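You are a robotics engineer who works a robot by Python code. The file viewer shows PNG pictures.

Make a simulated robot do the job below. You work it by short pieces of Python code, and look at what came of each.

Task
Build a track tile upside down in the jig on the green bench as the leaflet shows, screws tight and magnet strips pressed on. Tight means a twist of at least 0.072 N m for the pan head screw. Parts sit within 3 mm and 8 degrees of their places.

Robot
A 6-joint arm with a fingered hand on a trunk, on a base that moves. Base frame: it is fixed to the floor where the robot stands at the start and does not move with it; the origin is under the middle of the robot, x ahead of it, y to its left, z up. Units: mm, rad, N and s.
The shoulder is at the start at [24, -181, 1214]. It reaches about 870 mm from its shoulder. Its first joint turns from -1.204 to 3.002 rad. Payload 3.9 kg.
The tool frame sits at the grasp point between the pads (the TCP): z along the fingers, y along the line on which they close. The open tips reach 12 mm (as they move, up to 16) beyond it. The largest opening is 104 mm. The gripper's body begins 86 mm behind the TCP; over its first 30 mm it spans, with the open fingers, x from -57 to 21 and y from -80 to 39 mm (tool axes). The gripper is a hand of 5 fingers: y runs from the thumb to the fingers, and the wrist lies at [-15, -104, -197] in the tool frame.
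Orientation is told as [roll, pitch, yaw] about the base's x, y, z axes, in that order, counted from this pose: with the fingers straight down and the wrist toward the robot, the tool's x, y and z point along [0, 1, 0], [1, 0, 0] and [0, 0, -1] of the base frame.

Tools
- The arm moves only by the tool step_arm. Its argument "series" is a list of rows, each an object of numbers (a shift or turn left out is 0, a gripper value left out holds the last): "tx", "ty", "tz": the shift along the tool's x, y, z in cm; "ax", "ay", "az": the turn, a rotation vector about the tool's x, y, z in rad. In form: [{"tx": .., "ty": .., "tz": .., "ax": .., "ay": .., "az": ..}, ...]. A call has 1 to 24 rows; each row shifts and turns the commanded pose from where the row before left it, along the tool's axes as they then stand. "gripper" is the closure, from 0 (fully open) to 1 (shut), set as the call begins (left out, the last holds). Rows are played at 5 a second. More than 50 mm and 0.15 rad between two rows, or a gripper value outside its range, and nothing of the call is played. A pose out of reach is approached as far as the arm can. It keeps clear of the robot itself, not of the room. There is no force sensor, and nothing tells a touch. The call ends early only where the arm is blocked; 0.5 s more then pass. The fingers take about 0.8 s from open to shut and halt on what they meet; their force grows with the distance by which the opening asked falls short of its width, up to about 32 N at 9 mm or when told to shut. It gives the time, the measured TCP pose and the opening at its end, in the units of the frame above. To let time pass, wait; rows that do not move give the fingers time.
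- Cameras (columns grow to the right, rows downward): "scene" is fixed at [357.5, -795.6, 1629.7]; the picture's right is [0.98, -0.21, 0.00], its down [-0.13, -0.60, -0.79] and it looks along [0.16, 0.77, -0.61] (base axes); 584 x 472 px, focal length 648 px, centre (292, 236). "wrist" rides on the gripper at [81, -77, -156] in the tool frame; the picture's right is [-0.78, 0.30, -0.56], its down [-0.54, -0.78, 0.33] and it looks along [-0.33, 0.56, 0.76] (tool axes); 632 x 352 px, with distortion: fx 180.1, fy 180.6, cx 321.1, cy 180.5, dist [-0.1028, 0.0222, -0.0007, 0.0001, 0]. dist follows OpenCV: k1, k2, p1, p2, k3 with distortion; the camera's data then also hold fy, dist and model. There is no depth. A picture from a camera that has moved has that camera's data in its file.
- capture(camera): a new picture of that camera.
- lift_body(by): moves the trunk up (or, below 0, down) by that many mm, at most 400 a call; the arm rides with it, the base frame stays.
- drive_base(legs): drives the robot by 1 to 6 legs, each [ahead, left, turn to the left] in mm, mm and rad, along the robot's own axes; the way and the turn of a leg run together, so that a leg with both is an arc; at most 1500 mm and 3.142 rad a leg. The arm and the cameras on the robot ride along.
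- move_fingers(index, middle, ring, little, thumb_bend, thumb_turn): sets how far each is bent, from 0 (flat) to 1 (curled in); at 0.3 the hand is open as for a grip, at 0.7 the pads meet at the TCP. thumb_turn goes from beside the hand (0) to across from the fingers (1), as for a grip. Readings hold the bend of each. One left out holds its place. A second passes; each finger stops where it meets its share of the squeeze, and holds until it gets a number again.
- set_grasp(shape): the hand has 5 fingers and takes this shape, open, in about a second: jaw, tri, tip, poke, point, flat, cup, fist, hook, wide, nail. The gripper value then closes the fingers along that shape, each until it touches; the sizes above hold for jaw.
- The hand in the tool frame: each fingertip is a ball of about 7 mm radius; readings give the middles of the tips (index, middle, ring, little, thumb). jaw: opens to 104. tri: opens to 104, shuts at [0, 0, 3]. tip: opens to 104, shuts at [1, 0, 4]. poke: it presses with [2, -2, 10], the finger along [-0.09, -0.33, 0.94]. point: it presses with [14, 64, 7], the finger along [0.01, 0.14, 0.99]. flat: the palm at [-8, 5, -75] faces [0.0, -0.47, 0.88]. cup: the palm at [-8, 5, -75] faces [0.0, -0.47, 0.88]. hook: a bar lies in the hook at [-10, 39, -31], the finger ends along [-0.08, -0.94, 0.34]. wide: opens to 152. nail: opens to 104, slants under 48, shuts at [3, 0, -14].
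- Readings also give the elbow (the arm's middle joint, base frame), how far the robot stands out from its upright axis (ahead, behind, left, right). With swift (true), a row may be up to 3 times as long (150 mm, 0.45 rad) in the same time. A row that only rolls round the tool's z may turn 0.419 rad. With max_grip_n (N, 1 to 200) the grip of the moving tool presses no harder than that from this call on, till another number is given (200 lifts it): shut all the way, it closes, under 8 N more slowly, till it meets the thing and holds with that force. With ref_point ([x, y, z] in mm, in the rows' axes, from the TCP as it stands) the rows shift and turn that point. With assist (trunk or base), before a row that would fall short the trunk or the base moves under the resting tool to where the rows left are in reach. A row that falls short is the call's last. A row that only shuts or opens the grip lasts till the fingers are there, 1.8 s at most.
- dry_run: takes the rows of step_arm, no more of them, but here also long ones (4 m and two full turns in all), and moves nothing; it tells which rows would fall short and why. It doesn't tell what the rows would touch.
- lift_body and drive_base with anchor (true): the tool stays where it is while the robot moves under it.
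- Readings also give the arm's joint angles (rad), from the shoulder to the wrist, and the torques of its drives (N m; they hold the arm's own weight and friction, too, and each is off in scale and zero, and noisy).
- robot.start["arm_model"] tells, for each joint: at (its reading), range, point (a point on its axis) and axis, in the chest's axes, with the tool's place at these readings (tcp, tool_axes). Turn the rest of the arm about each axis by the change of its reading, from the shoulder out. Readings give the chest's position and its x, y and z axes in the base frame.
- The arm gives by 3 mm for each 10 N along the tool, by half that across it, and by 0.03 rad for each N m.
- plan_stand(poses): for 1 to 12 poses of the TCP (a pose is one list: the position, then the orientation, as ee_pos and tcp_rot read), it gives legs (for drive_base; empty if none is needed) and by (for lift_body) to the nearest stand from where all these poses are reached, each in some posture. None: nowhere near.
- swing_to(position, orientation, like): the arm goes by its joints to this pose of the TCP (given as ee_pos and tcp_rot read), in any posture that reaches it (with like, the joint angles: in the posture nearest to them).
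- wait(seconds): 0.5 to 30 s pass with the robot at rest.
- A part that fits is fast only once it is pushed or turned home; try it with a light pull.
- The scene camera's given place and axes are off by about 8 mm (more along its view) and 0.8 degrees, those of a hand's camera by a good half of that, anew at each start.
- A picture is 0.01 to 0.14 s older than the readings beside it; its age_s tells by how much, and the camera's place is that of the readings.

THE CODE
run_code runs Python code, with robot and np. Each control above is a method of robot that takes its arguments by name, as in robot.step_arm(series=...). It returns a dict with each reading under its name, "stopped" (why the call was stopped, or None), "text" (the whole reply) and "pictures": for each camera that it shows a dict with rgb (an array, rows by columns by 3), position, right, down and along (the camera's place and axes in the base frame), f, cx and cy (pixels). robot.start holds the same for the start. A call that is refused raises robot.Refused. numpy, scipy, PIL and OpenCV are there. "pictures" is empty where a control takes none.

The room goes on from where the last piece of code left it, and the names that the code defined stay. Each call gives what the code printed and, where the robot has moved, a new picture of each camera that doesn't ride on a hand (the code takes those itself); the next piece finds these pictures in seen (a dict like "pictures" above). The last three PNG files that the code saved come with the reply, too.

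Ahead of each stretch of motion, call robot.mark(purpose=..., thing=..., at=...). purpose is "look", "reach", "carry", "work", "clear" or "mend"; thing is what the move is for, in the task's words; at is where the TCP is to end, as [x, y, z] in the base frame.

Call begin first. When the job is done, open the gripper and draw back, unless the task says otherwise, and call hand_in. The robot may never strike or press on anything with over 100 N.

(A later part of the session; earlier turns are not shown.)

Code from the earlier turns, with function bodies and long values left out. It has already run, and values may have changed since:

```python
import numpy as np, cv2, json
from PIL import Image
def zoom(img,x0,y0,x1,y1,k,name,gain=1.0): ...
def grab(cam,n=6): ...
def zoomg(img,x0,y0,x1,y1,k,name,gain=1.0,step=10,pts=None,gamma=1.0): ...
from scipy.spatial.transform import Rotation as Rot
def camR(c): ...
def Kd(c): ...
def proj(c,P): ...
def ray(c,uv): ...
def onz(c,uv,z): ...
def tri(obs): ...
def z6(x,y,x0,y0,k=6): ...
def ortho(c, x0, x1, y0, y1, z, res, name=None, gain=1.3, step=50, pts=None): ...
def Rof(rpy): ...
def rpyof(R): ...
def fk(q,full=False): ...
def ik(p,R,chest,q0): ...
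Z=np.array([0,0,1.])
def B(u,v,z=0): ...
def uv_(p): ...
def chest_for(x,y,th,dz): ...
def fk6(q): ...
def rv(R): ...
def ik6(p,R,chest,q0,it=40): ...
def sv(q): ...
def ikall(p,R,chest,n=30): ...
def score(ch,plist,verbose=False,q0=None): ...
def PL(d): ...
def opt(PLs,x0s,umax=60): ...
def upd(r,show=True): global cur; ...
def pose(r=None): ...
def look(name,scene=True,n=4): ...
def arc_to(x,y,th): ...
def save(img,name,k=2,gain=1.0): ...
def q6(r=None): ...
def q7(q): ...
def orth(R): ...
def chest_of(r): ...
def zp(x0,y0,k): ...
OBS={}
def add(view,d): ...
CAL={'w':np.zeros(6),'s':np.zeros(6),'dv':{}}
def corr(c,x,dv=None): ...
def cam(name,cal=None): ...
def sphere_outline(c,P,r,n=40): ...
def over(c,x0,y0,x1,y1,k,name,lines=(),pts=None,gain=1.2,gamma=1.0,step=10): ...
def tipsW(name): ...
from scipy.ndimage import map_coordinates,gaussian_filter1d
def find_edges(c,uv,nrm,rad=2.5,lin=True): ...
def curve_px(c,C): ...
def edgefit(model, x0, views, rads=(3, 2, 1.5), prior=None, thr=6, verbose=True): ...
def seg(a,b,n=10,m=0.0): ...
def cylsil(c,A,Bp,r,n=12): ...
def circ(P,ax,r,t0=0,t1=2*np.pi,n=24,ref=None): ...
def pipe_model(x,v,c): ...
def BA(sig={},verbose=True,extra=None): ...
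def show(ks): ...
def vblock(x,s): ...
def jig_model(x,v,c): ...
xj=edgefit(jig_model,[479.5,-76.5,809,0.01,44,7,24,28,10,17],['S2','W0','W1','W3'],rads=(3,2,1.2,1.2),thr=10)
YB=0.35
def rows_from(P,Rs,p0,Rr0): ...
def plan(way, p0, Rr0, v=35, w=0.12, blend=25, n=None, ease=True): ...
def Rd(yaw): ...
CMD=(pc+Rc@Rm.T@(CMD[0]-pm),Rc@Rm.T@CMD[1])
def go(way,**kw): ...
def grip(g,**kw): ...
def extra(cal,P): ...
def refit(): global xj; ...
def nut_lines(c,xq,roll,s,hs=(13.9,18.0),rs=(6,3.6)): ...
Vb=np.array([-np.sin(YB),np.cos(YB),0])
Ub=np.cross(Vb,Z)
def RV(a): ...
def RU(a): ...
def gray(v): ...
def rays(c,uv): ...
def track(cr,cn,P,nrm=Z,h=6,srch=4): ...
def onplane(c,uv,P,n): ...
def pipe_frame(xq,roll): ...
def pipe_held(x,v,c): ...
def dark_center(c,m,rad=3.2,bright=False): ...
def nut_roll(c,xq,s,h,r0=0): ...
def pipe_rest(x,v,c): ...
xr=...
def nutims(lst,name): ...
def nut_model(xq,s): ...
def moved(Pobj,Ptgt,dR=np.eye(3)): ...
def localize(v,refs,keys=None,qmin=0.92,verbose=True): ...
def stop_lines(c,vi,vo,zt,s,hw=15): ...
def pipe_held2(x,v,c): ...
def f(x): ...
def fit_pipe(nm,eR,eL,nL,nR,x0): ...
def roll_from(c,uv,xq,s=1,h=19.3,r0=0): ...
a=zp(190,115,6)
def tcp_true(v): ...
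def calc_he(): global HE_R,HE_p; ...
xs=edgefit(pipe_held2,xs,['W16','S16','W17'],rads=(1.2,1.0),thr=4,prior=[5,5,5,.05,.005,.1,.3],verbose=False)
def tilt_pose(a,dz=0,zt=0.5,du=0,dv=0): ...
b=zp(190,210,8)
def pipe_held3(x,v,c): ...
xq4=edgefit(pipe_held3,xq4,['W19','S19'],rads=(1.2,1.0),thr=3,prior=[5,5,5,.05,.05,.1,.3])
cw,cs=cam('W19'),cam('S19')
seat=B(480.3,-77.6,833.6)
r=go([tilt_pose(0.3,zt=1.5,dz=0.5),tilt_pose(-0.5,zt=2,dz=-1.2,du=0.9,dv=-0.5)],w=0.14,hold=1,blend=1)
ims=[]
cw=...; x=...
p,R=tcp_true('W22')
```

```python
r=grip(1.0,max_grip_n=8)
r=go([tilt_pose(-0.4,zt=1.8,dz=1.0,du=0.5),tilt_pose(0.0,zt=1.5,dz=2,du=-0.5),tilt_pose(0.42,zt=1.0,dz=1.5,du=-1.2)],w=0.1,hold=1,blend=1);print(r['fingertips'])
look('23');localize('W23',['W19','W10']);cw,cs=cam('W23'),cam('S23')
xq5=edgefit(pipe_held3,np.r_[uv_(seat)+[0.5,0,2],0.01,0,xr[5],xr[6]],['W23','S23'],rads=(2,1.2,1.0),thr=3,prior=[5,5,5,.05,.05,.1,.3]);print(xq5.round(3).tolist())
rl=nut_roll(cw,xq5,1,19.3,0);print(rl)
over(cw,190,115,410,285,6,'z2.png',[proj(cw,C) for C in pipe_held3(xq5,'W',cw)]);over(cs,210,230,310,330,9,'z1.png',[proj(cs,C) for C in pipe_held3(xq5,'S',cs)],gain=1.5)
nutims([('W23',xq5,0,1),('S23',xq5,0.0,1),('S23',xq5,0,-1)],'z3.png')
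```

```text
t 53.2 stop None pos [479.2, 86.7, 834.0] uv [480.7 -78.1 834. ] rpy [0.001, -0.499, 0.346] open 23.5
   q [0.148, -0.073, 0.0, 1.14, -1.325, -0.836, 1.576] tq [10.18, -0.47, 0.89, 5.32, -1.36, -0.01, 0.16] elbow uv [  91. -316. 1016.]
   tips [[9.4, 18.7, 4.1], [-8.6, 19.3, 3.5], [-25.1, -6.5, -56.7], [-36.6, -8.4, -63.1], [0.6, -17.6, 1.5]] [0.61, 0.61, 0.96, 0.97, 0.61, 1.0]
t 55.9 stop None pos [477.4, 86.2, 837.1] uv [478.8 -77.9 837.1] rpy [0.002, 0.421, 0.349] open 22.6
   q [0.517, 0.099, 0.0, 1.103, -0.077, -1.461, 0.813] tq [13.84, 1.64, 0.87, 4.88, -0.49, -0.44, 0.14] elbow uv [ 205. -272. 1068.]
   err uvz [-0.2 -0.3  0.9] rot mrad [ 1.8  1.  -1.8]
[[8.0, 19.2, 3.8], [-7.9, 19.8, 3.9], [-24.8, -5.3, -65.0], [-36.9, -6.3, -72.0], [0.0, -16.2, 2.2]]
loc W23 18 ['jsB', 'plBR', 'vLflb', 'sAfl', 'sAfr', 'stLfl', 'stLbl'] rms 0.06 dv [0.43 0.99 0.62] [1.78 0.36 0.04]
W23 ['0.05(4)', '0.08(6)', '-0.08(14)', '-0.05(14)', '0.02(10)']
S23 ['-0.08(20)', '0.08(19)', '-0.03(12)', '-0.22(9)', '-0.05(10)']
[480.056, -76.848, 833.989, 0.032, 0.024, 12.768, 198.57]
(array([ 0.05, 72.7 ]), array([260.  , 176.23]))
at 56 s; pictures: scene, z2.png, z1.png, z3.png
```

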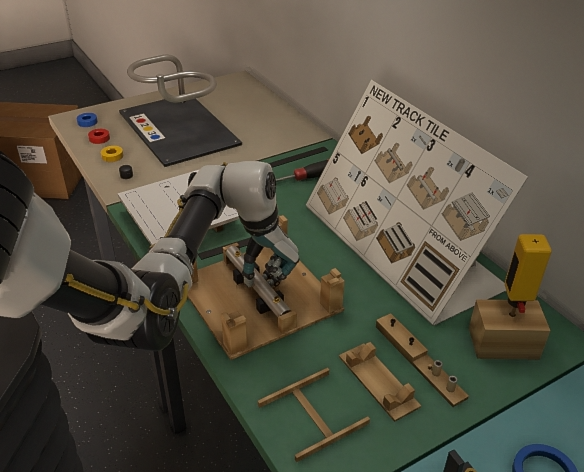

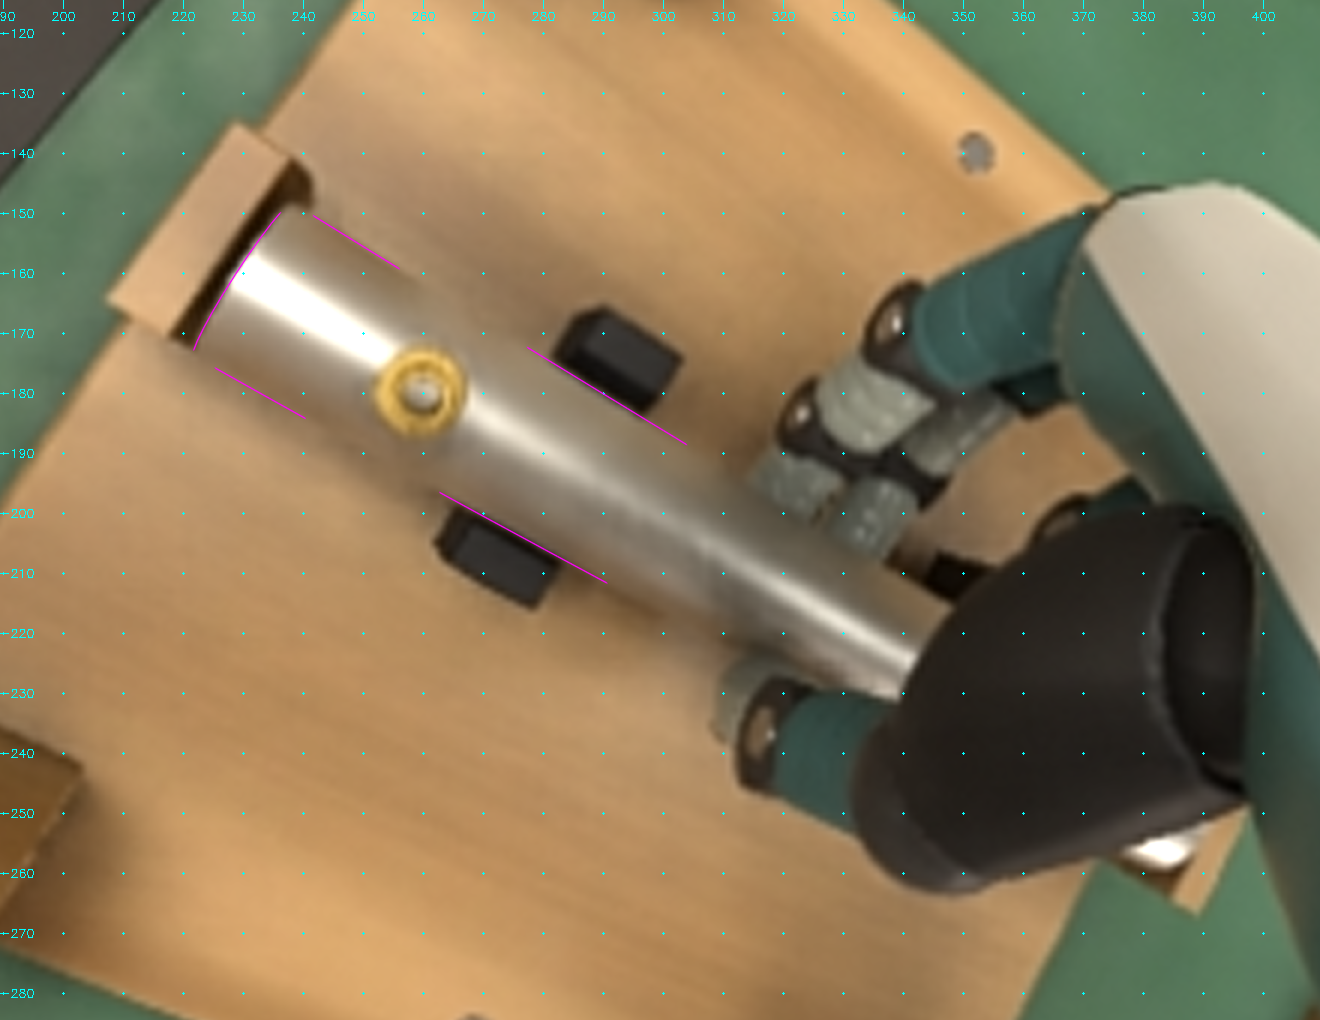

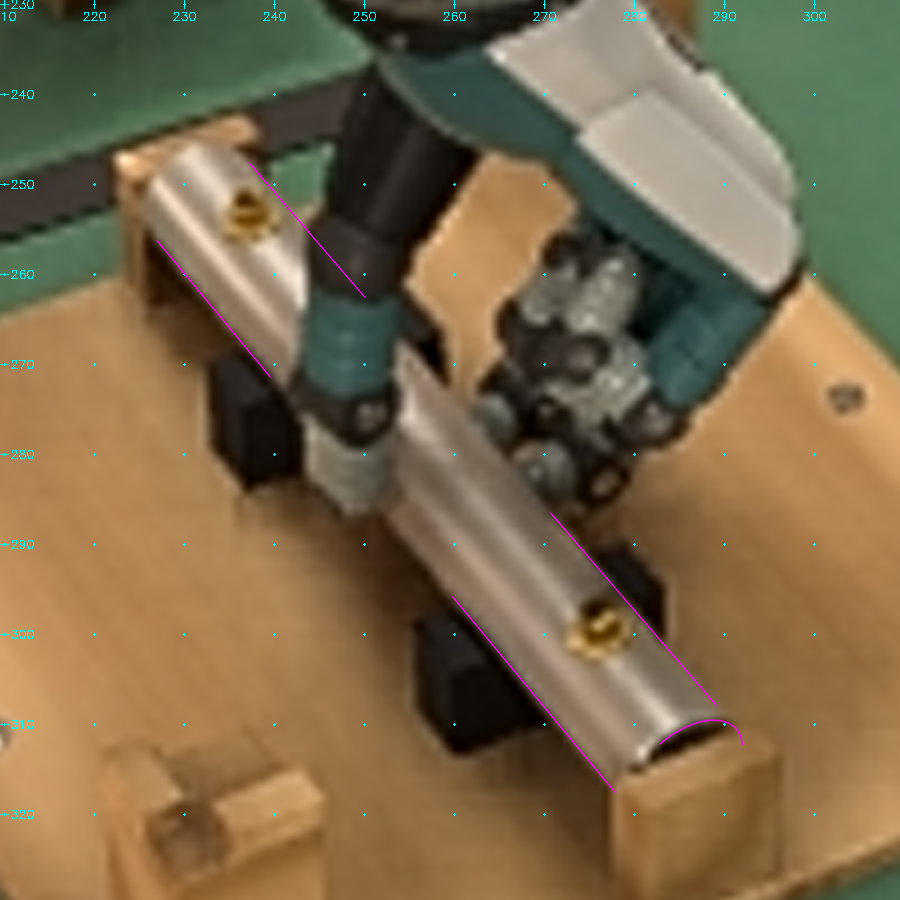

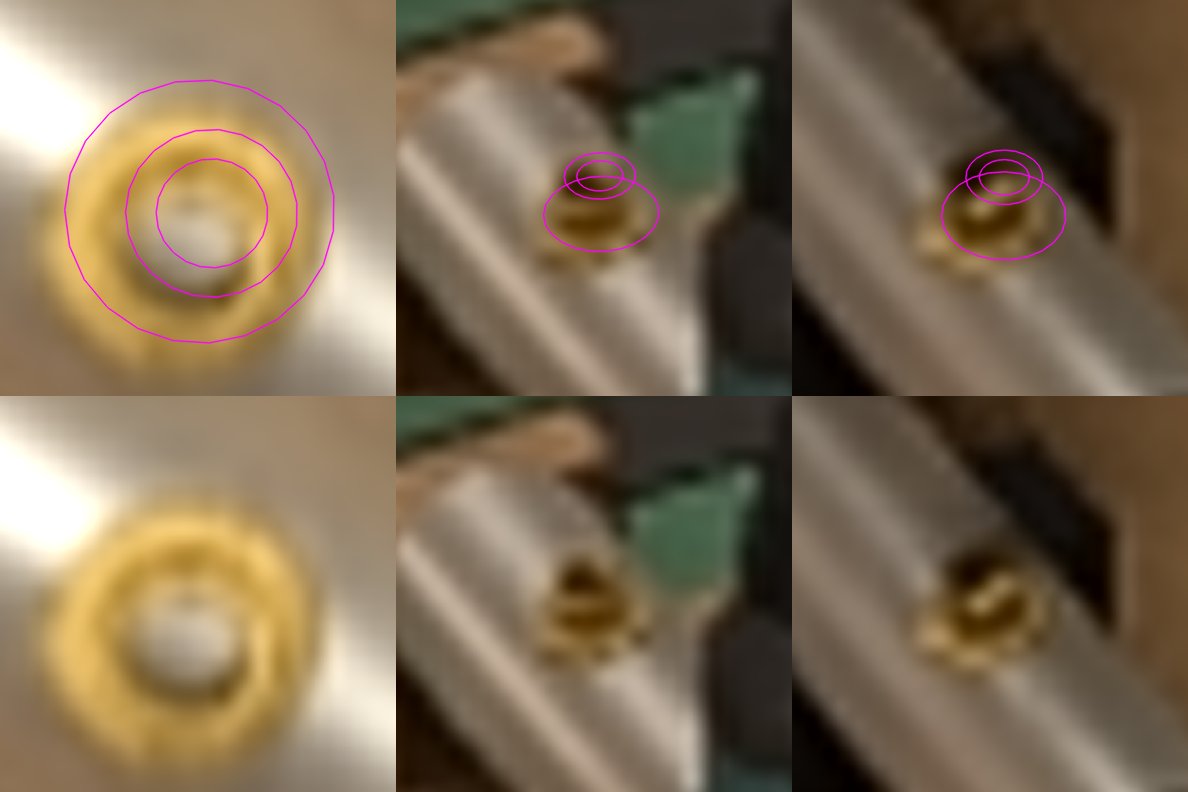

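```python
def flange_roll(v,xq,r0,s=1):
    x=edgefit(nut_model(xq,s),[r0,71*s,13.8,6.2],[v],rads=(1.5,1.0,1.0),thr=4,prior=[1,3,0.01,1],verbose=False)
    C,d,up=pipe_frame(xq,x[0]);return x.round(3).tolist(),uv_(C+x[1]*d+up*13.8)
print(flange_roll('W23',xq5,-0.11))
dR=Rot.from_rotvec(Z*-0.012).as_matrix()@RV(0.1)
r=go([moved(B(*xq5[:3]),B(*xq5[:3])+B(0.2,-0.3,-1.8),dR)],n=2,hold=1,ease=False)
look('24');localize('W24',['W19','W10']);cw,cs=cam('W24'),cam('S24')
xq5=edgefit(pipe_held3,np.r_[uv_(seat),0.012,0,xr[5],xr[6]],['W24','S24'],rads=(2,1.2,1.0),thr=3,prior=[5,5,5,.05,.05,.1,.3]);print(xq5.round(3).tolist())
print(flange_roll('W24',xq5,0))
nutims([('W24',xq5,0,1),('S24',xq5,0.0,1),('S24',xq5,0,-1)],'z3.png')
over(cw,190,115,410,285,6,'z2.png',[proj(cw,C) for C in pipe_held3(xq5,'W',cw)])
```

```text
([-0.117, 70.753, 13.8, 5.904], array([476.18,  -6.54, 849.4 ]))
t 56.8 stop None pos [477.8, 86.0, 833.8] uv [479.1 -78.3 833.8] rpy [0.001, 0.524, 0.342] open 22.7
   q [0.585, 0.127, 0.0, 0.995, 0.017, -1.496, 0.792] tq [16.07, 2.78, 0.95, 5.33, -1.27, -0.11, 0.11] elbow uv [ 223. -263. 1080.]
   err uvz [-0.3 -0.4 -0.7] rot mrad [0.9 4.  3.5]
loc W24 15 ['plBR', 'sAfl', 'stLfl', 'stLbl'] rms 0.06 dv [ 1.01 -0.13 -0.29] [ 1.72  0.94 -0.48]
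W24 ['0.04(6)', '0.09(4)', '-0.10(12)', '-0.10(13)', '-0.00(10)']
S24 ['-0.01(20)', '0.10(19)', '-0.01(12)', '-0.06(10)', '-0.08(9)']
[480.474, -77.198, 833.528, 0.021, 0.013, 12.785, 198.936]
([-0.007, 71.033, 13.8, 5.895], array([478.88,  -6.37, 848.23]))
at 57 s; pictures: scene, z3.png, z2.png
```

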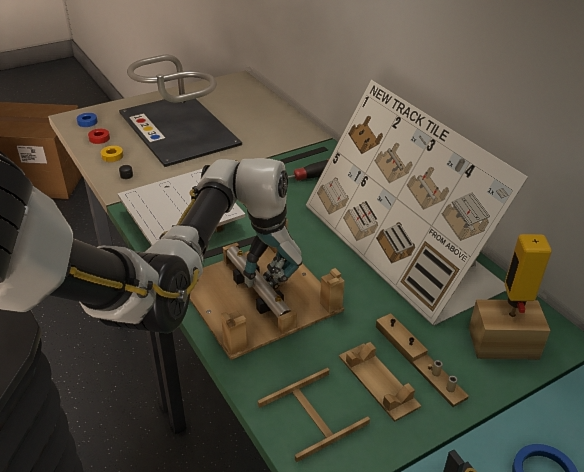

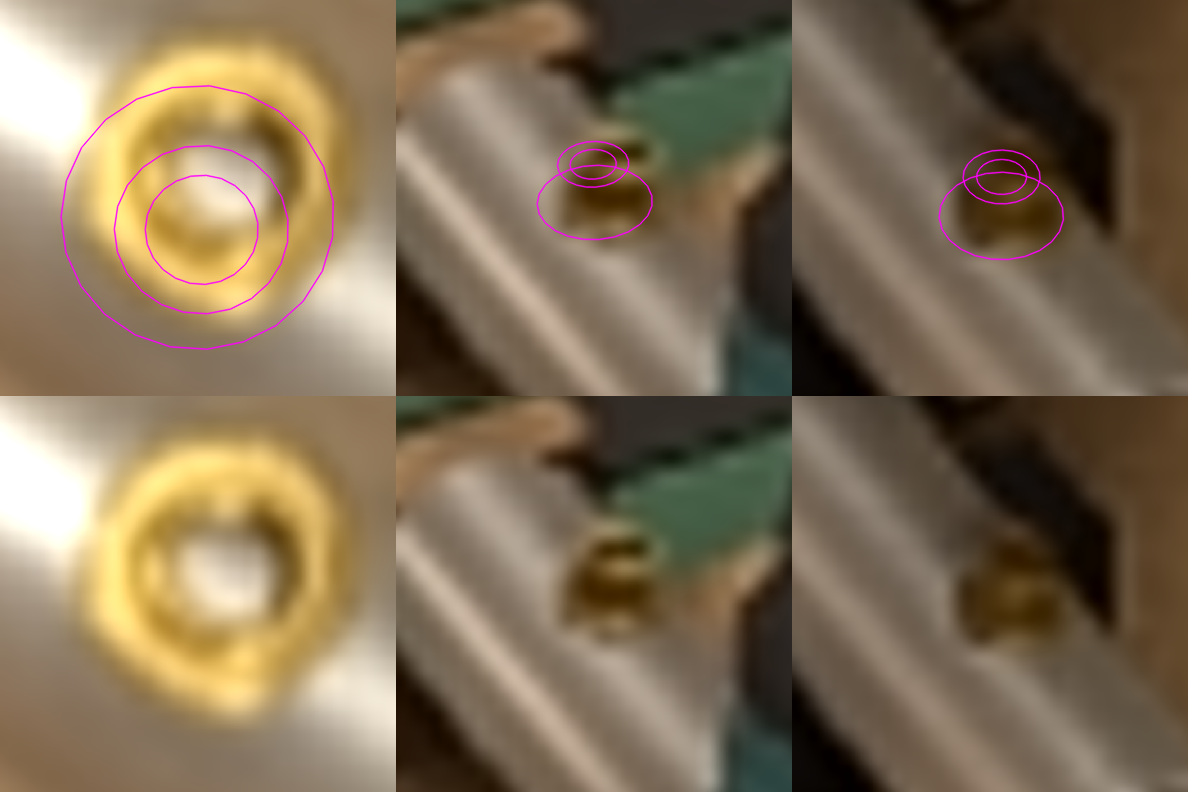

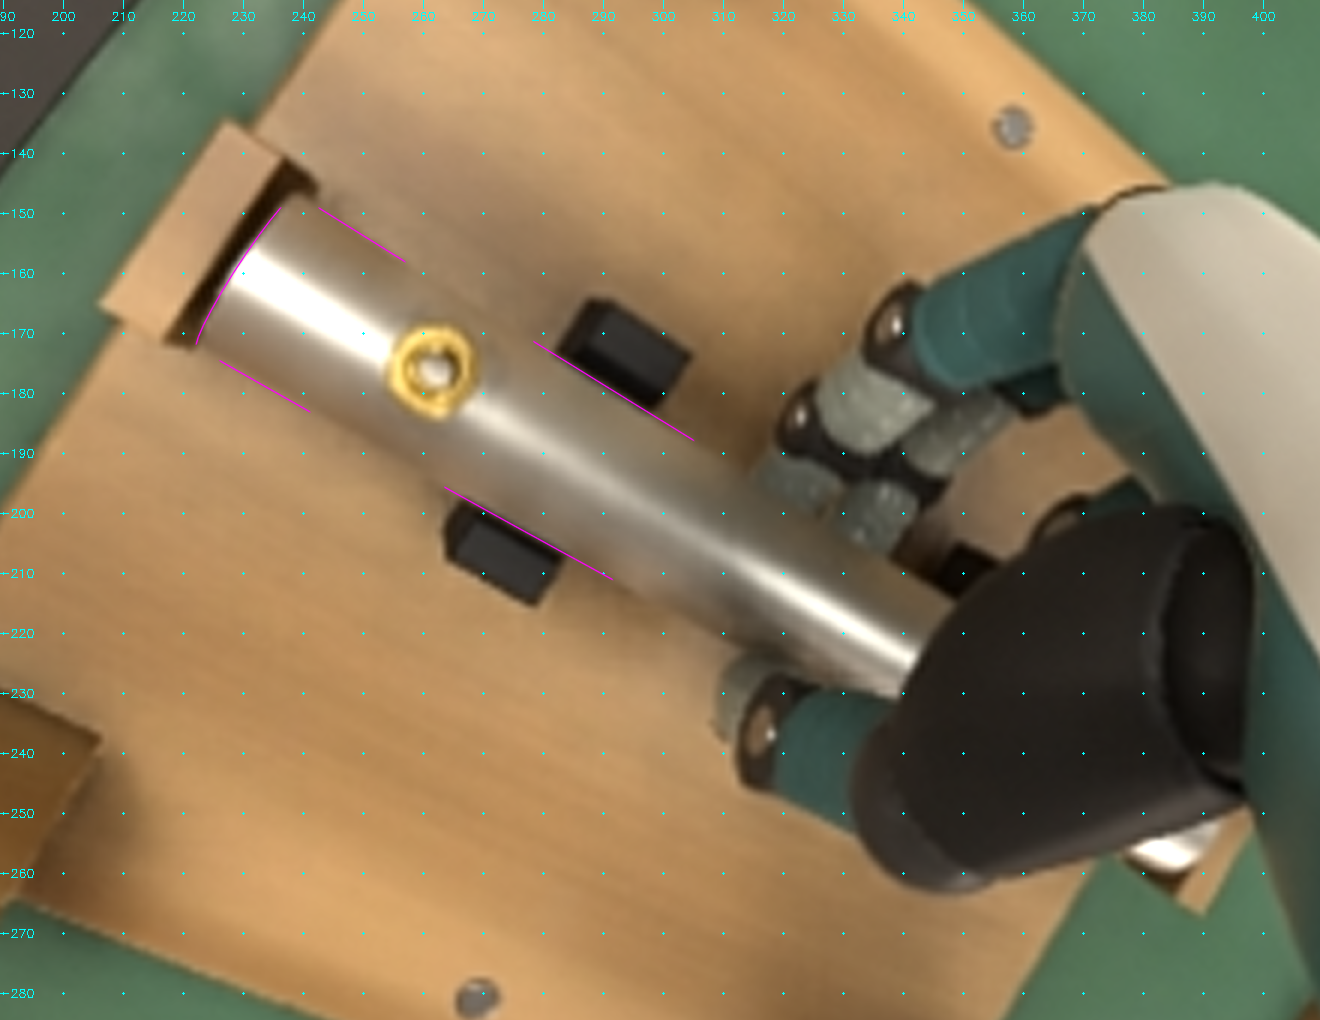

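```python
def yellow_center(c,m,rad=11):
    t=np.arange(-rad,rad+.01,0.2);X,Y=np.meshgrid(t,t);m=np.array(m,float)
    a=np.stack([map_coordinates(np.asarray(c['rgb'],float)[...,i],[m[1]+Y,m[0]+X],order=3) for i in range(3)],-1)
    y=(a[...,0]+a[...,1])/2-a[...,2];y=y/(a.mean(-1)+30)
    bg=np.median(y[np.hypot(X,Y)>rad-1]);th=bg+(np.percentile(y,93)-bg)*0.55
    k=(y>th).astype(np.uint8);n,lab,stt,_=cv2.connectedComponentsWithStats(k);k=(lab==1+stt[1:,4].argmax()).astype(np.uint8)
    hull=cv2.convexHull(cv2.findNonZero(k));M=cv2.moments(hull)
    return m+np.array([M['m10'],M['m01']])/M['m00']*0.2-rad,np.sqrt(M['m00']/np.pi)*0.2
def nut_xy(v,s=1,z=847.4):
    c=cam(v);m,r=yellow_center(c,proj(c,seat+Vb*71*s+Z*14)[0]);P=onz(c,m,z);d=P-B(xj[0],xj[1],z)
    return np.array([d@Ub,d@Vb]).round(2),round(r,2)
print(nut_xy('W23'),nut_xy('W24'))
r=go([moved(seat,seat+B(0,0,-0.2),RV(-0.09))],n=2,hold=1,ease=False)
look('25');localize('W25',['W19','W10']);cw=cam('W25');print(nut_xy('W25'))
xq5=edgefit(pipe_held3,np.r_[uv_(seat),0.012,0,xr[5],xr[6]],['W25','S25'],rads=(2,1.2,1.0),thr=3,prior=[5,5,5,.05,.05,.1,.3]);print(xq5.round(3).tolist())
xid=np.r_[xj[0],xj[1],833.6,0.01,0]
nutims([('W25',xid,0,1),('S25',xid,0.0,1),('S25',xid,0,-1)],'z3.png')
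```

```text
(array([-3.54, 71.48]), np.float64(7.3)) (array([ 1.65, 71.65]), np.float64(7.59))
t 57.8 stop None pos [477.8, 86.3, 833.8] uv [479.2 -78.  833.8] rpy [0.007, 0.433, 0.339] open 22.6
   q [0.524, 0.103, 0.0, 1.084, -0.065, -1.459, 0.82] tq [15.06, 4.04, 1.2, 5.68, -1.22, 0.07, 0.13] elbow uv [ 209. -268. 1066.]
   err uvz [-0.2 -0.1 -0.4] rot mrad [ 5.3  3.  -2. ]
loc W25 18 ['jsB', 'plBR', 'vLflb', 'sAfl', 'sAfr', 'stLfl', 'stLbl'] rms 0.05 dv [-0.02 -1.49 -0.63] [ 0.45 -0.08 -1.71]
(array([ 0.3 , 71.78]), np.float64(7.74))
W25 ['0.08(3)', '0.13(6)', '0.00(14)', '-0.01(14)', '0.06(10)']
S25 ['-0.09(20)', '0.11(20)', '-0.00(12)', '-0.06(8)', '-0.05(10)']
[480.382, -76.792, 833.855, 0.025, 0.019, 12.781, 198.573]
at 58 s; pictures: scene, z3.png
```

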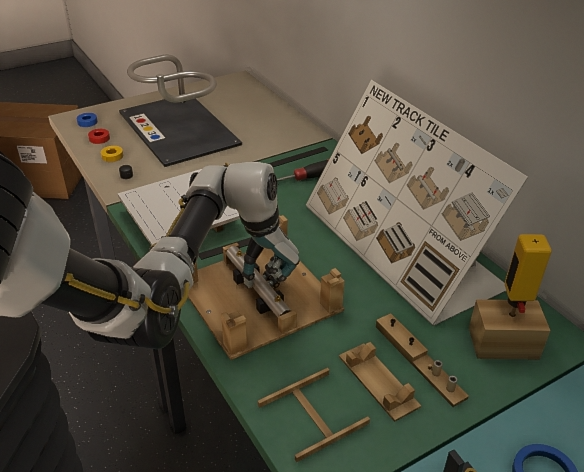

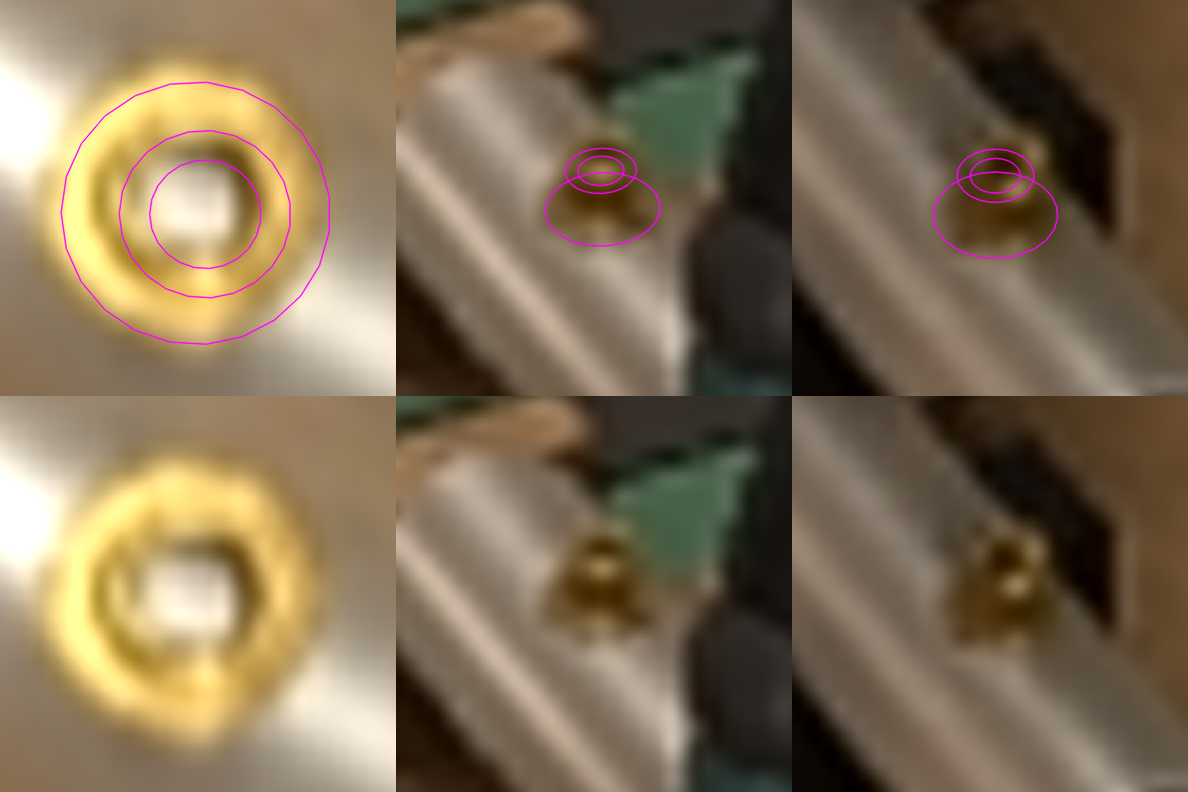

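```python
r=grip(0.67)
look('26');localize('W26',['W19','W10']);cw=cam('W26');print(nut_xy('W26'))
xq5=edgefit(pipe_held3,np.r_[uv_(seat),0.012,0,xr[5],xr[6]],['W26','S26'],rads=(2,1.2,1.0),thr=3,prior=[5,5,5,.05,.05,.1,.3]);print(xq5.round(3).tolist())
nutims([('W26',xid,0,1),('S26',xid,0.0,1),('S26',xid,0,-1)],'z3.png')
over(cw,190,115,410,285,6,'z2.png',[proj(cw,C) for C in pipe_held3(np.r_[xid,12.6,198.5],'W',cw)])
```

```text
t 59.2 stop None pos [477.6, 86.2, 834.0] uv [479. -78. 834.] rpy [0.007, 0.434, 0.339] open 34.9
   q [0.525, 0.103, 0.0, 1.084, -0.063, -1.459, 0.82] tq [15.13, 4.14, 1.1, 5.63, -1.45, 0.12, 0.15] elbow uv [ 209. -268. 1066.]
   tips [[8.2, 24.9, 4.3], [-8.2, 24.0, 4.1], [-23.8, -6.6, -57.4], [-36.9, -8.4, -63.4], [0.2, -25.0, 1.5]] [0.56, 0.57, 0.96, 0.98, 0.55, 1.0]
loc W26 18 ['jsB', 'plBR', 'vLflb', 'sAfl', 'sAfr', 'stLfl', 'stLbl'] rms 0.05 dv [-0.08 -1.45 -0.66] [ 0.52  0.02 -1.69]
(array([ 1.98, 72.13]), np.float64(7.5))
W26 ['0.32(3)', '0.07(6)', '-0.02(13)', '-0.01(14)', '0.09(10)']
S26 ['0.00(20)', '0.11(19)', '-0.05(12)', '0.01(9)', '-0.06(8)']
[480.996, -76.653, 833.132, 0.015, 0.01, 12.776, 198.573]
at 59 s; pictures: scene, z3.png, z2.png
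```

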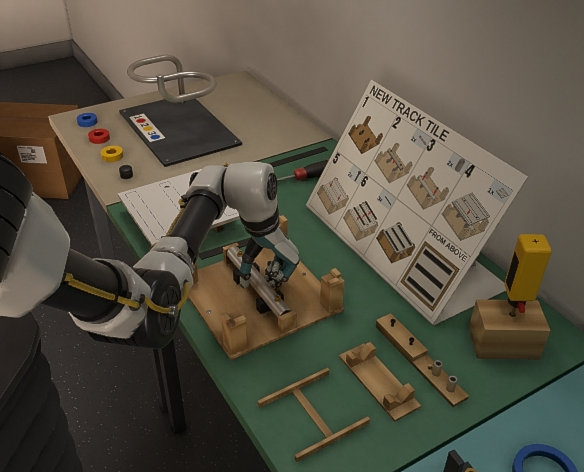

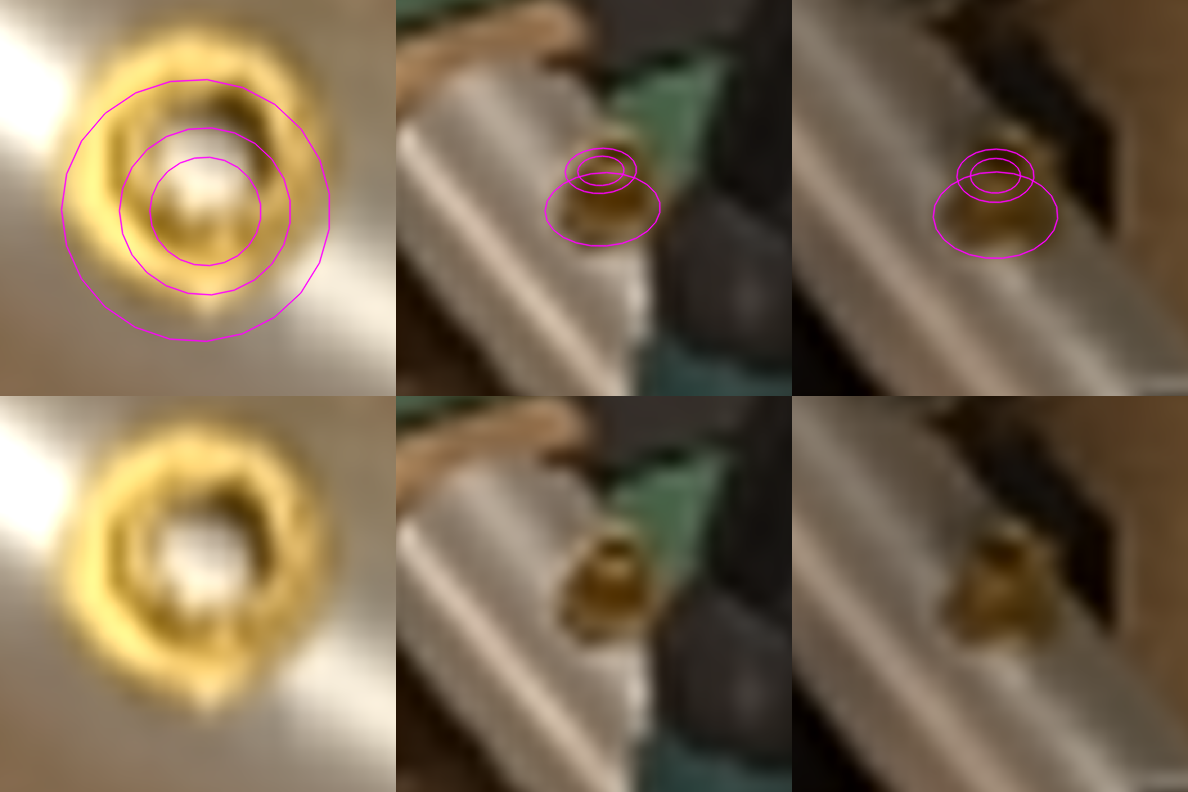

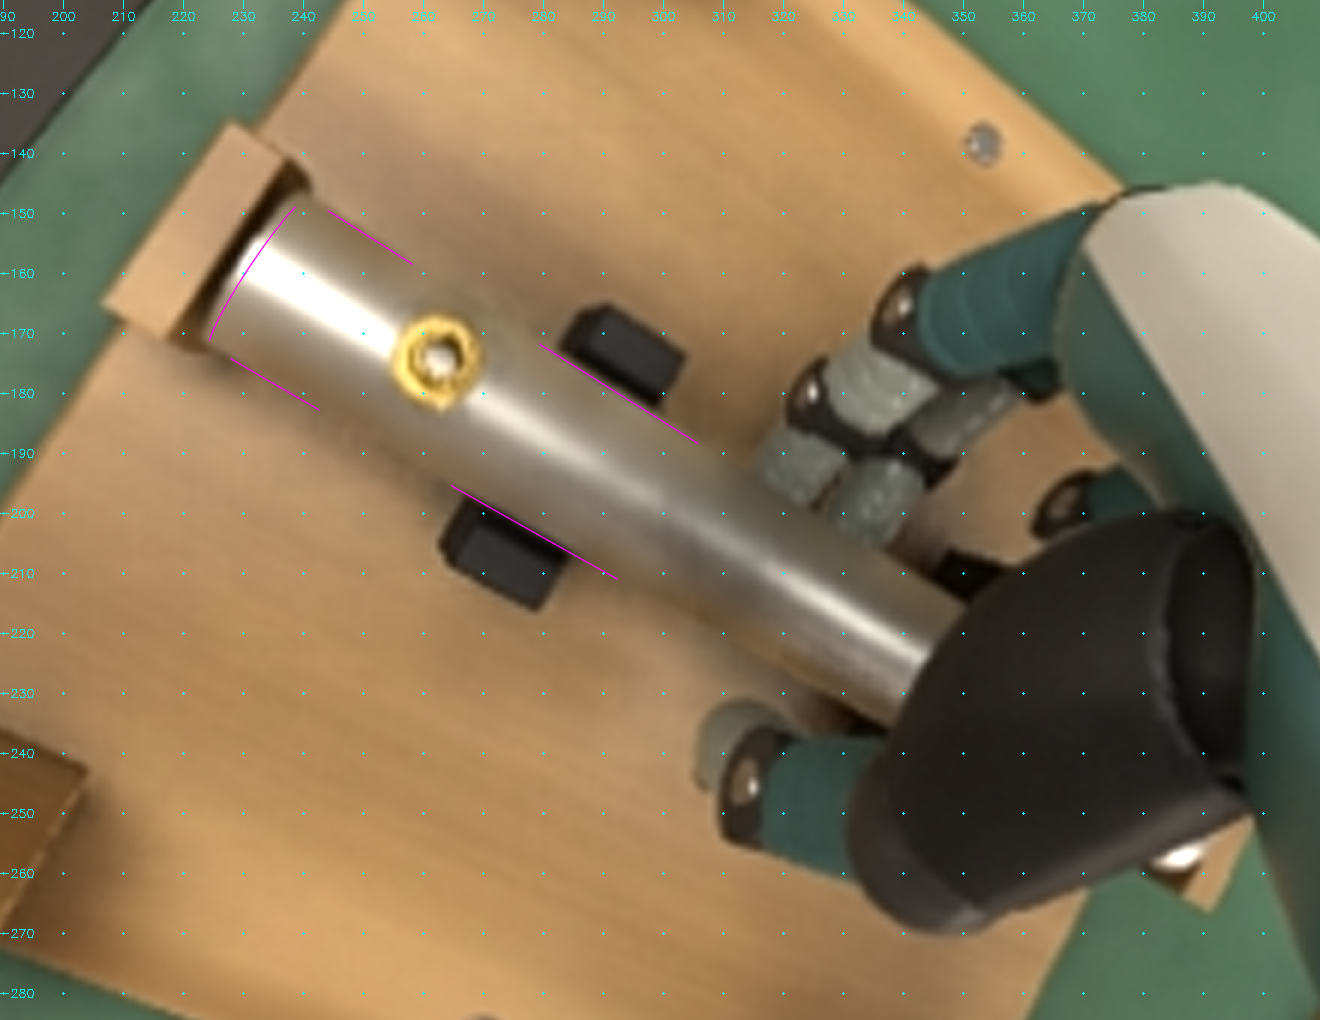

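```python
r=grip(1.0,max_grip_n=6)
look('27',False);localize('W27',['W19','W10'],verbose=False);print(nut_xy('W27'))
r=go([moved(seat,seat+B(0.3,0,-0.2),Rot.from_rotvec(Z*-0.006).as_matrix()@RV(-0.11))],n=2,hold=1,ease=False)
look('28',False);localize('W28',['W19','W10'],verbose=False);print(nut_xy('W28'))
r=grip(0.67)
look('29');localize('W29',['W19','W10']);cw=cam('W29');print(nut_xy('W29'))
xq5=edgefit(pipe_held3,np.r_[uv_(seat),0.012,0,xr[5],xr[6]],['W29','S29'],rads=(2,1.2,1.0),thr=3,prior=[5,5,5,.05,.05,.1,.3]);print(xq5.round(3).tolist())
nutims([('W29',xid,0,1),('S29',xid,0.0,1),('S29',xid,0,-1)],'z3.png')
```

```text
t 60.7 stop None pos [477.6, 86.2, 833.3] uv [479.  -78.  833.3] rpy [0.007, 0.434, 0.339] open 21.0
   q [0.524, 0.103, 0.0, 1.084, -0.063, -1.459, 0.82] tq [15.28, 3.72, 1.07, 6.14, -1.64, 0.12, 0.17] elbow uv [ 209. -268. 1066.]
   tips [[8.3, 19.0, 3.2], [-9.1, 19.0, 5.5], [-25.2, -7.7, -57.7], [-35.9, -8.1, -65.0], [0.6, -16.2, 2.6]] [0.61, 0.61, 0.97, 0.98, 0.63, 1.0]
(array([ 3.19, 72.03]), np.float64(7.19))
t 61.8 stop None pos [478.8, 85.4, 832.9] uv [479.9 -79.2 832.9] rpy [0.003, 0.318, 0.334] open 20.3
   q [0.459, 0.07, 0.0, 1.162, -0.183, -1.4, 0.855] tq [14.91, 4.26, 0.95, 6.21, -1.98, 0.39, 0.19] elbow uv [ 189. -274. 1057.]
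   err uvz [ 0.2 -1.3 -1. ] rot mrad [ 0.5 -2.   0.8]
(array([ 1.7 , 71.13]), np.float64(7.34))
t 63.1 stop None pos [478.9, 86.8, 832.8] uv [480.4 -77.9 832.8] rpy [0.002, 0.317, 0.333] open 35.0
   q [0.459, 0.07, 0.0, 1.162, -0.183, -1.4, 0.855] tq [14.34, 3.58, 0.9, 5.63, -1.59, 0.2, 0.16] elbow uv [ 188. -273. 1054.]
   tips [[9.1, 24.2, 4.0], [-8.9, 25.1, 3.7], [-24.7, -7.3, -56.9], [-35.4, -7.5, -63.4], [-0.1, -25.0, 2.3]] [0.57, 0.56, 0.96, 0.97, 0.57, 1.0]
loc W29 18 ['jsB', 'plBR', 'vLflb', 'sAfl', 'sAfr', 'stLfl', 'stLbl'] rms 0.04 dv [ 1.56  1.52 -1.07] [-0.62 -0.27  1.54]
(array([ 1.33, 71.05]), np.float64(7.42))
W29 ['0.21(6)', '-0.01(6)', '-0.10(14)', '-0.01(14)', '0.04(10)']
S29 ['-0.06(20)', '0.09(20)', '0.08(11)', '-0.07(8)', '-0.08(8)']
[481.032, -77.699, 833.006, 0.016, 0.007, 12.773, 198.547]
at 63 s; pictures: scene, z3.png
```

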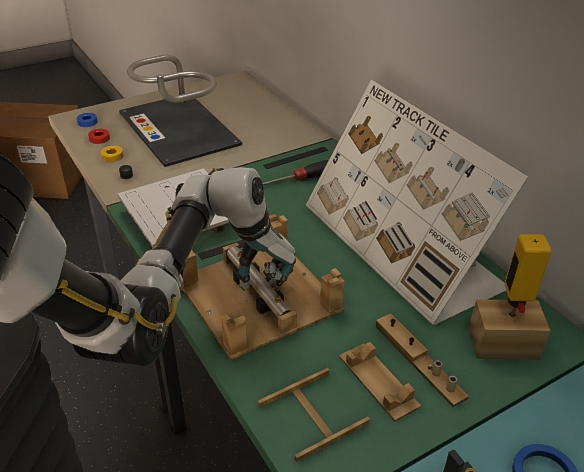

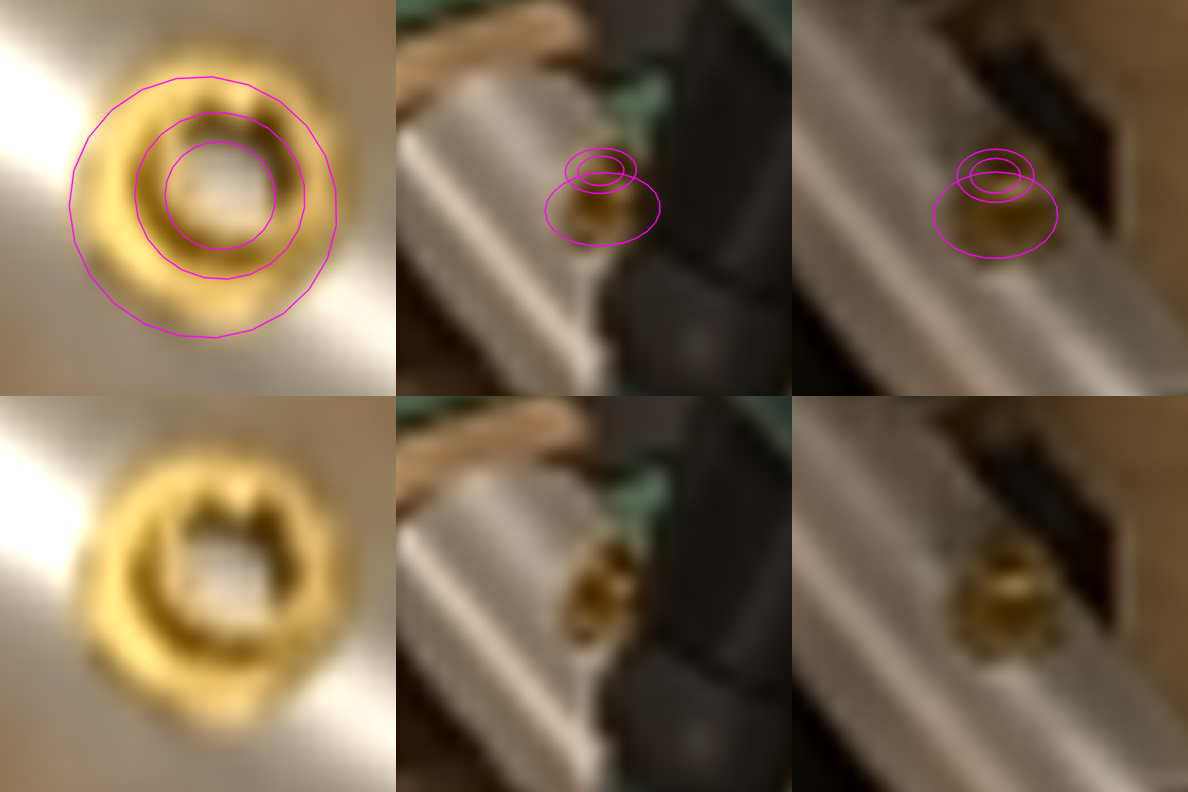

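```python
def jig_model2(x,v,c):
    if v in('S2','W0','W1','W3'): return jig_model(x,v,c)
    u,vv,z,yaw,dv,th,w,h,hv,wt=x;Pp=vblock(x,1);out=[]
    if v in('W26','W29','W21','W23'):
        out+=[seg(Pp(w,th,h),Pp(w,-th,h),8,.2),seg(Pp(w,-th,h),Pp(wt,-th,h),4,.25),seg(Pp(-w,th,h),Pp(-w,-th,h),8,.2),seg(Pp(-w,-th,h),Pp(-wt,-th,h),4,.25)]
    if v=='W6':
        out+=[seg(Pp(w,th,h),Pp(w,-th,h),8,.2),seg(Pp(w,-th,h),Pp(wt,-th,h),4,.25),seg(Pp(-w,th,0),Pp(-w,-th,0),8,.2),seg(Pp(-w,-th,0),Pp(-w,-th,h),4,.25),seg(Pp(0,-th,hv),Pp(wt,-th,h),8,.2),seg(Pp(-w,th,0),Pp(w,th,0),12,.1)]
        Pp=vblock(x,-1);out+=[seg(Pp(-w,th,0),Pp(-w,-th,0),5,.25),seg(Pp(-w,-th,0),Pp(-w,-th,h),5,.25),seg(Pp(-w,th,0),Pp(0,th,0),6,.15)]
    return out
sd=BA(extra=extra,verbose=False);calc_he()
xj=edgefit(jig_model2,xj,['S2','W3','W6','W26','W29'],rads=(1.5,1.2),thr=10);print(xj.round(3).tolist())
for v in('W26','W29'): print(v,nut_xy(v))
cw=cam('W29');xid=np.r_[xj[0],xj[1],833.6,xj[3],0]
over(cw,215,135,320,225,12,'z2.png',[proj(cw,C) for C in jig_model2(xj,'W29',cw)]+[proj(cw,C) for C in pipe_held3(np.r_[xid,12.5,198.5],'W',cw)],gain=1.1)
```

```text
nominal [  81.96  -78.33 -156.01] cal [  81.09  -74.65 -151.3 ]
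S2 ['0.00(12)', '-0.11(6)', '-0.15(6)', '-0.10(6)', '-0.10(6)', '-0.10(4)', '0.31(4)', '-0.00(3)', '0.06(12)', '-0.11(6)', '-0.20(6)', '-0.10(6)', '-0.15(6)', '0.10(4)', '0.31(4)', '0.00(3)']
W3 ['-0.05(12)', '0.24(6)', '0.11(6)', '-0.04(6)', '0.11(4)', '0.84(2)', '0.13(8)', '-0.09(5)']
W6 ['-0.15(8)', '-0.19(4)', '-0.19(8)', '-0.01(4)', '0.09(8)', '0.01(12)', '0.11(5)', '-0.00(5)', '0.30(6)']
W26 ['0.21(8)', '-0.24(4)', '0.10(8)', '-0.01(4)']
W29 ['0.10(8)', '0.06(4)', '-0.20(8)', '-0.51(4)']
[480.708, -77.492, 809.019, 0.009, 45.0, 7.994, 24.039, 23.388, 7.244, 15.901]
W26 (array([ 1.79, 71.64]), np.float64(7.5))
W29 (array([ 1.27, 70.34]), np.float64(7.39))
at 63 s; pictures: z2.png
```

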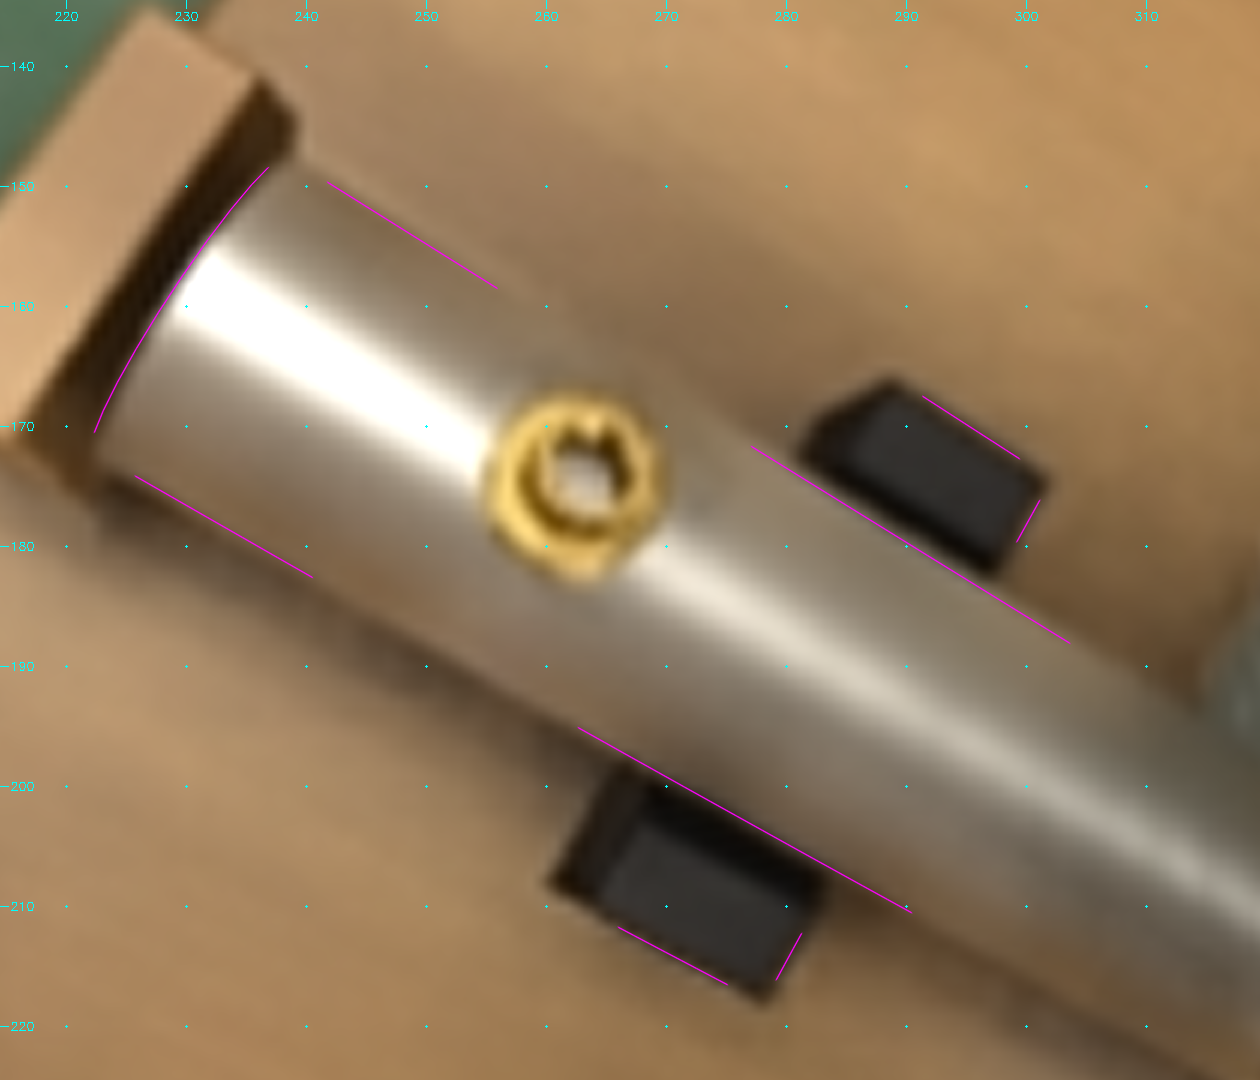

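```python
r=grip(1.0,max_grip_n=6)
look('30',False);localize('W30',['W29','W19','W10'],verbose=False);n=nut_xy('W30');print(n)
a_=-(n[0][0]-0.25)/14.0;print(a_)
r=go([moved(seat,seat+B(0.0,0.4,0),RV(a_))],n=2,hold=1,ease=False)
look('31',False);localize('W31',['W29','W19','W10'],verbose=False);n=nut_xy('W31');print(n)
if abs(n[0][0]-0.25)>0.45:
    r=go([moved(seat,seat,RV(-(n[0][0]-0.25)/14.0))],n=1,hold=1,ease=False)
    look('31',False);CAL['dv'].pop('W31');[o.pop('W31',None) for o in OBS.values()];localize('W31',['W29','W19','W10'],verbose=False);print(nut_xy('W31'))
r=grip(0.64)
look('32');localize('W32',['W29','W19','W10']);cw=cam('W32');print(nut_xy('W32'))
nutims([('W32',xid,0,1),('S32',xid,0.0,1),('S32',xid,0,-1)],'z3.png')
```

```text
t 64.7 stop None pos [478.9, 87.1, 832.5] uv [480.5 -77.6 832.5] rpy [0.002, 0.317, 0.333] open 21.4
   q [0.459, 0.07, 0.0, 1.164, -0.185, -1.4, 0.857] tq [14.0, 2.49, 0.97, 5.86, -1.44, 0.0, 0.12] elbow uv [ 188. -275. 1056.]
   tips [[8.7, 16.2, 3.6], [-9.2, 18.0, 3.4], [-24.8, -6.8, -59.6], [-36.8, -8.6, -66.4], [0.2, -17.5, 2.4]] [0.62, 0.62, 0.98, 0.99, 0.61, 1.0]
(array([ 0.59, 70.45]), np.float64(7.47))
-0.024285714285714282
t 65.6 stop None pos [477.1, 85.8, 834.8] uv [478.4 -78.2 834.8] rpy [0.003, 0.295, 0.33] open 21.1
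   q [0.447, 0.061, 0.0, 1.178, -0.211, -1.389, 0.864] tq [14.77, 2.92, 1.08, 5.55, -1.44, 0.26, 0.16] elbow uv [ 184. -276. 1053.]
   err uvz [-1.2 -0.7  0.9] rot mrad [ 0.  -0.7 -3.2]
(array([-0.47, 70.84]), np.float64(7.43))
t 66.2 stop None pos [477.9, 86.8, 834.9] uv [479.5 -77.5 834.9] rpy [0.001, 0.35, 0.331] open 21.2
   q [0.478, 0.077, 0.0, 1.141, -0.155, -1.419, 0.848] tq [14.97, 3.92, 1.03, 6.25, -1.53, 0.14, 0.12] elbow uv [ 192. -274. 1058.]
   err uvz [-0.1 -0.   1. ] rot mrad [-0.9  2.9 -1.5]
(array([ 0.52, 71.3 ]), np.float64(7.36))
t 67.7 stop None pos [479.0, 86.6, 834.8] uv [480.5 -78.1 834.8] rpy [0.001, 0.348, 0.331] open 37.7
   q [0.476, 0.079, 0.0, 1.145, -0.155, -1.421, 0.848] tq [14.47, 3.78, 0.77, 5.56, -1.58, 0.23, 0.14] elbow uv [ 196. -273. 1059.]
   tips [[8.7, 26.8, 3.4], [-9.1, 26.2, 4.3], [-24.1, -7.6, -56.3], [-36.3, -6.7, -63.4], [0.4, -25.7, 3.5]] [0.55, 0.56, 0.95, 0.97, 0.55, 1.0]
loc W32 18 ['jsB', 'plBR', 'vLflb', 'sAfl', 'sAfr', 'stLfl', 'stLbl'] rms 0.04 dv [-1.38  0.47 -0.24] [-0.19  1.57 -0.18]
(array([ 1.91, 71.48]), np.float64(7.27))
at 68 s; pictures: scene, z3.png
```

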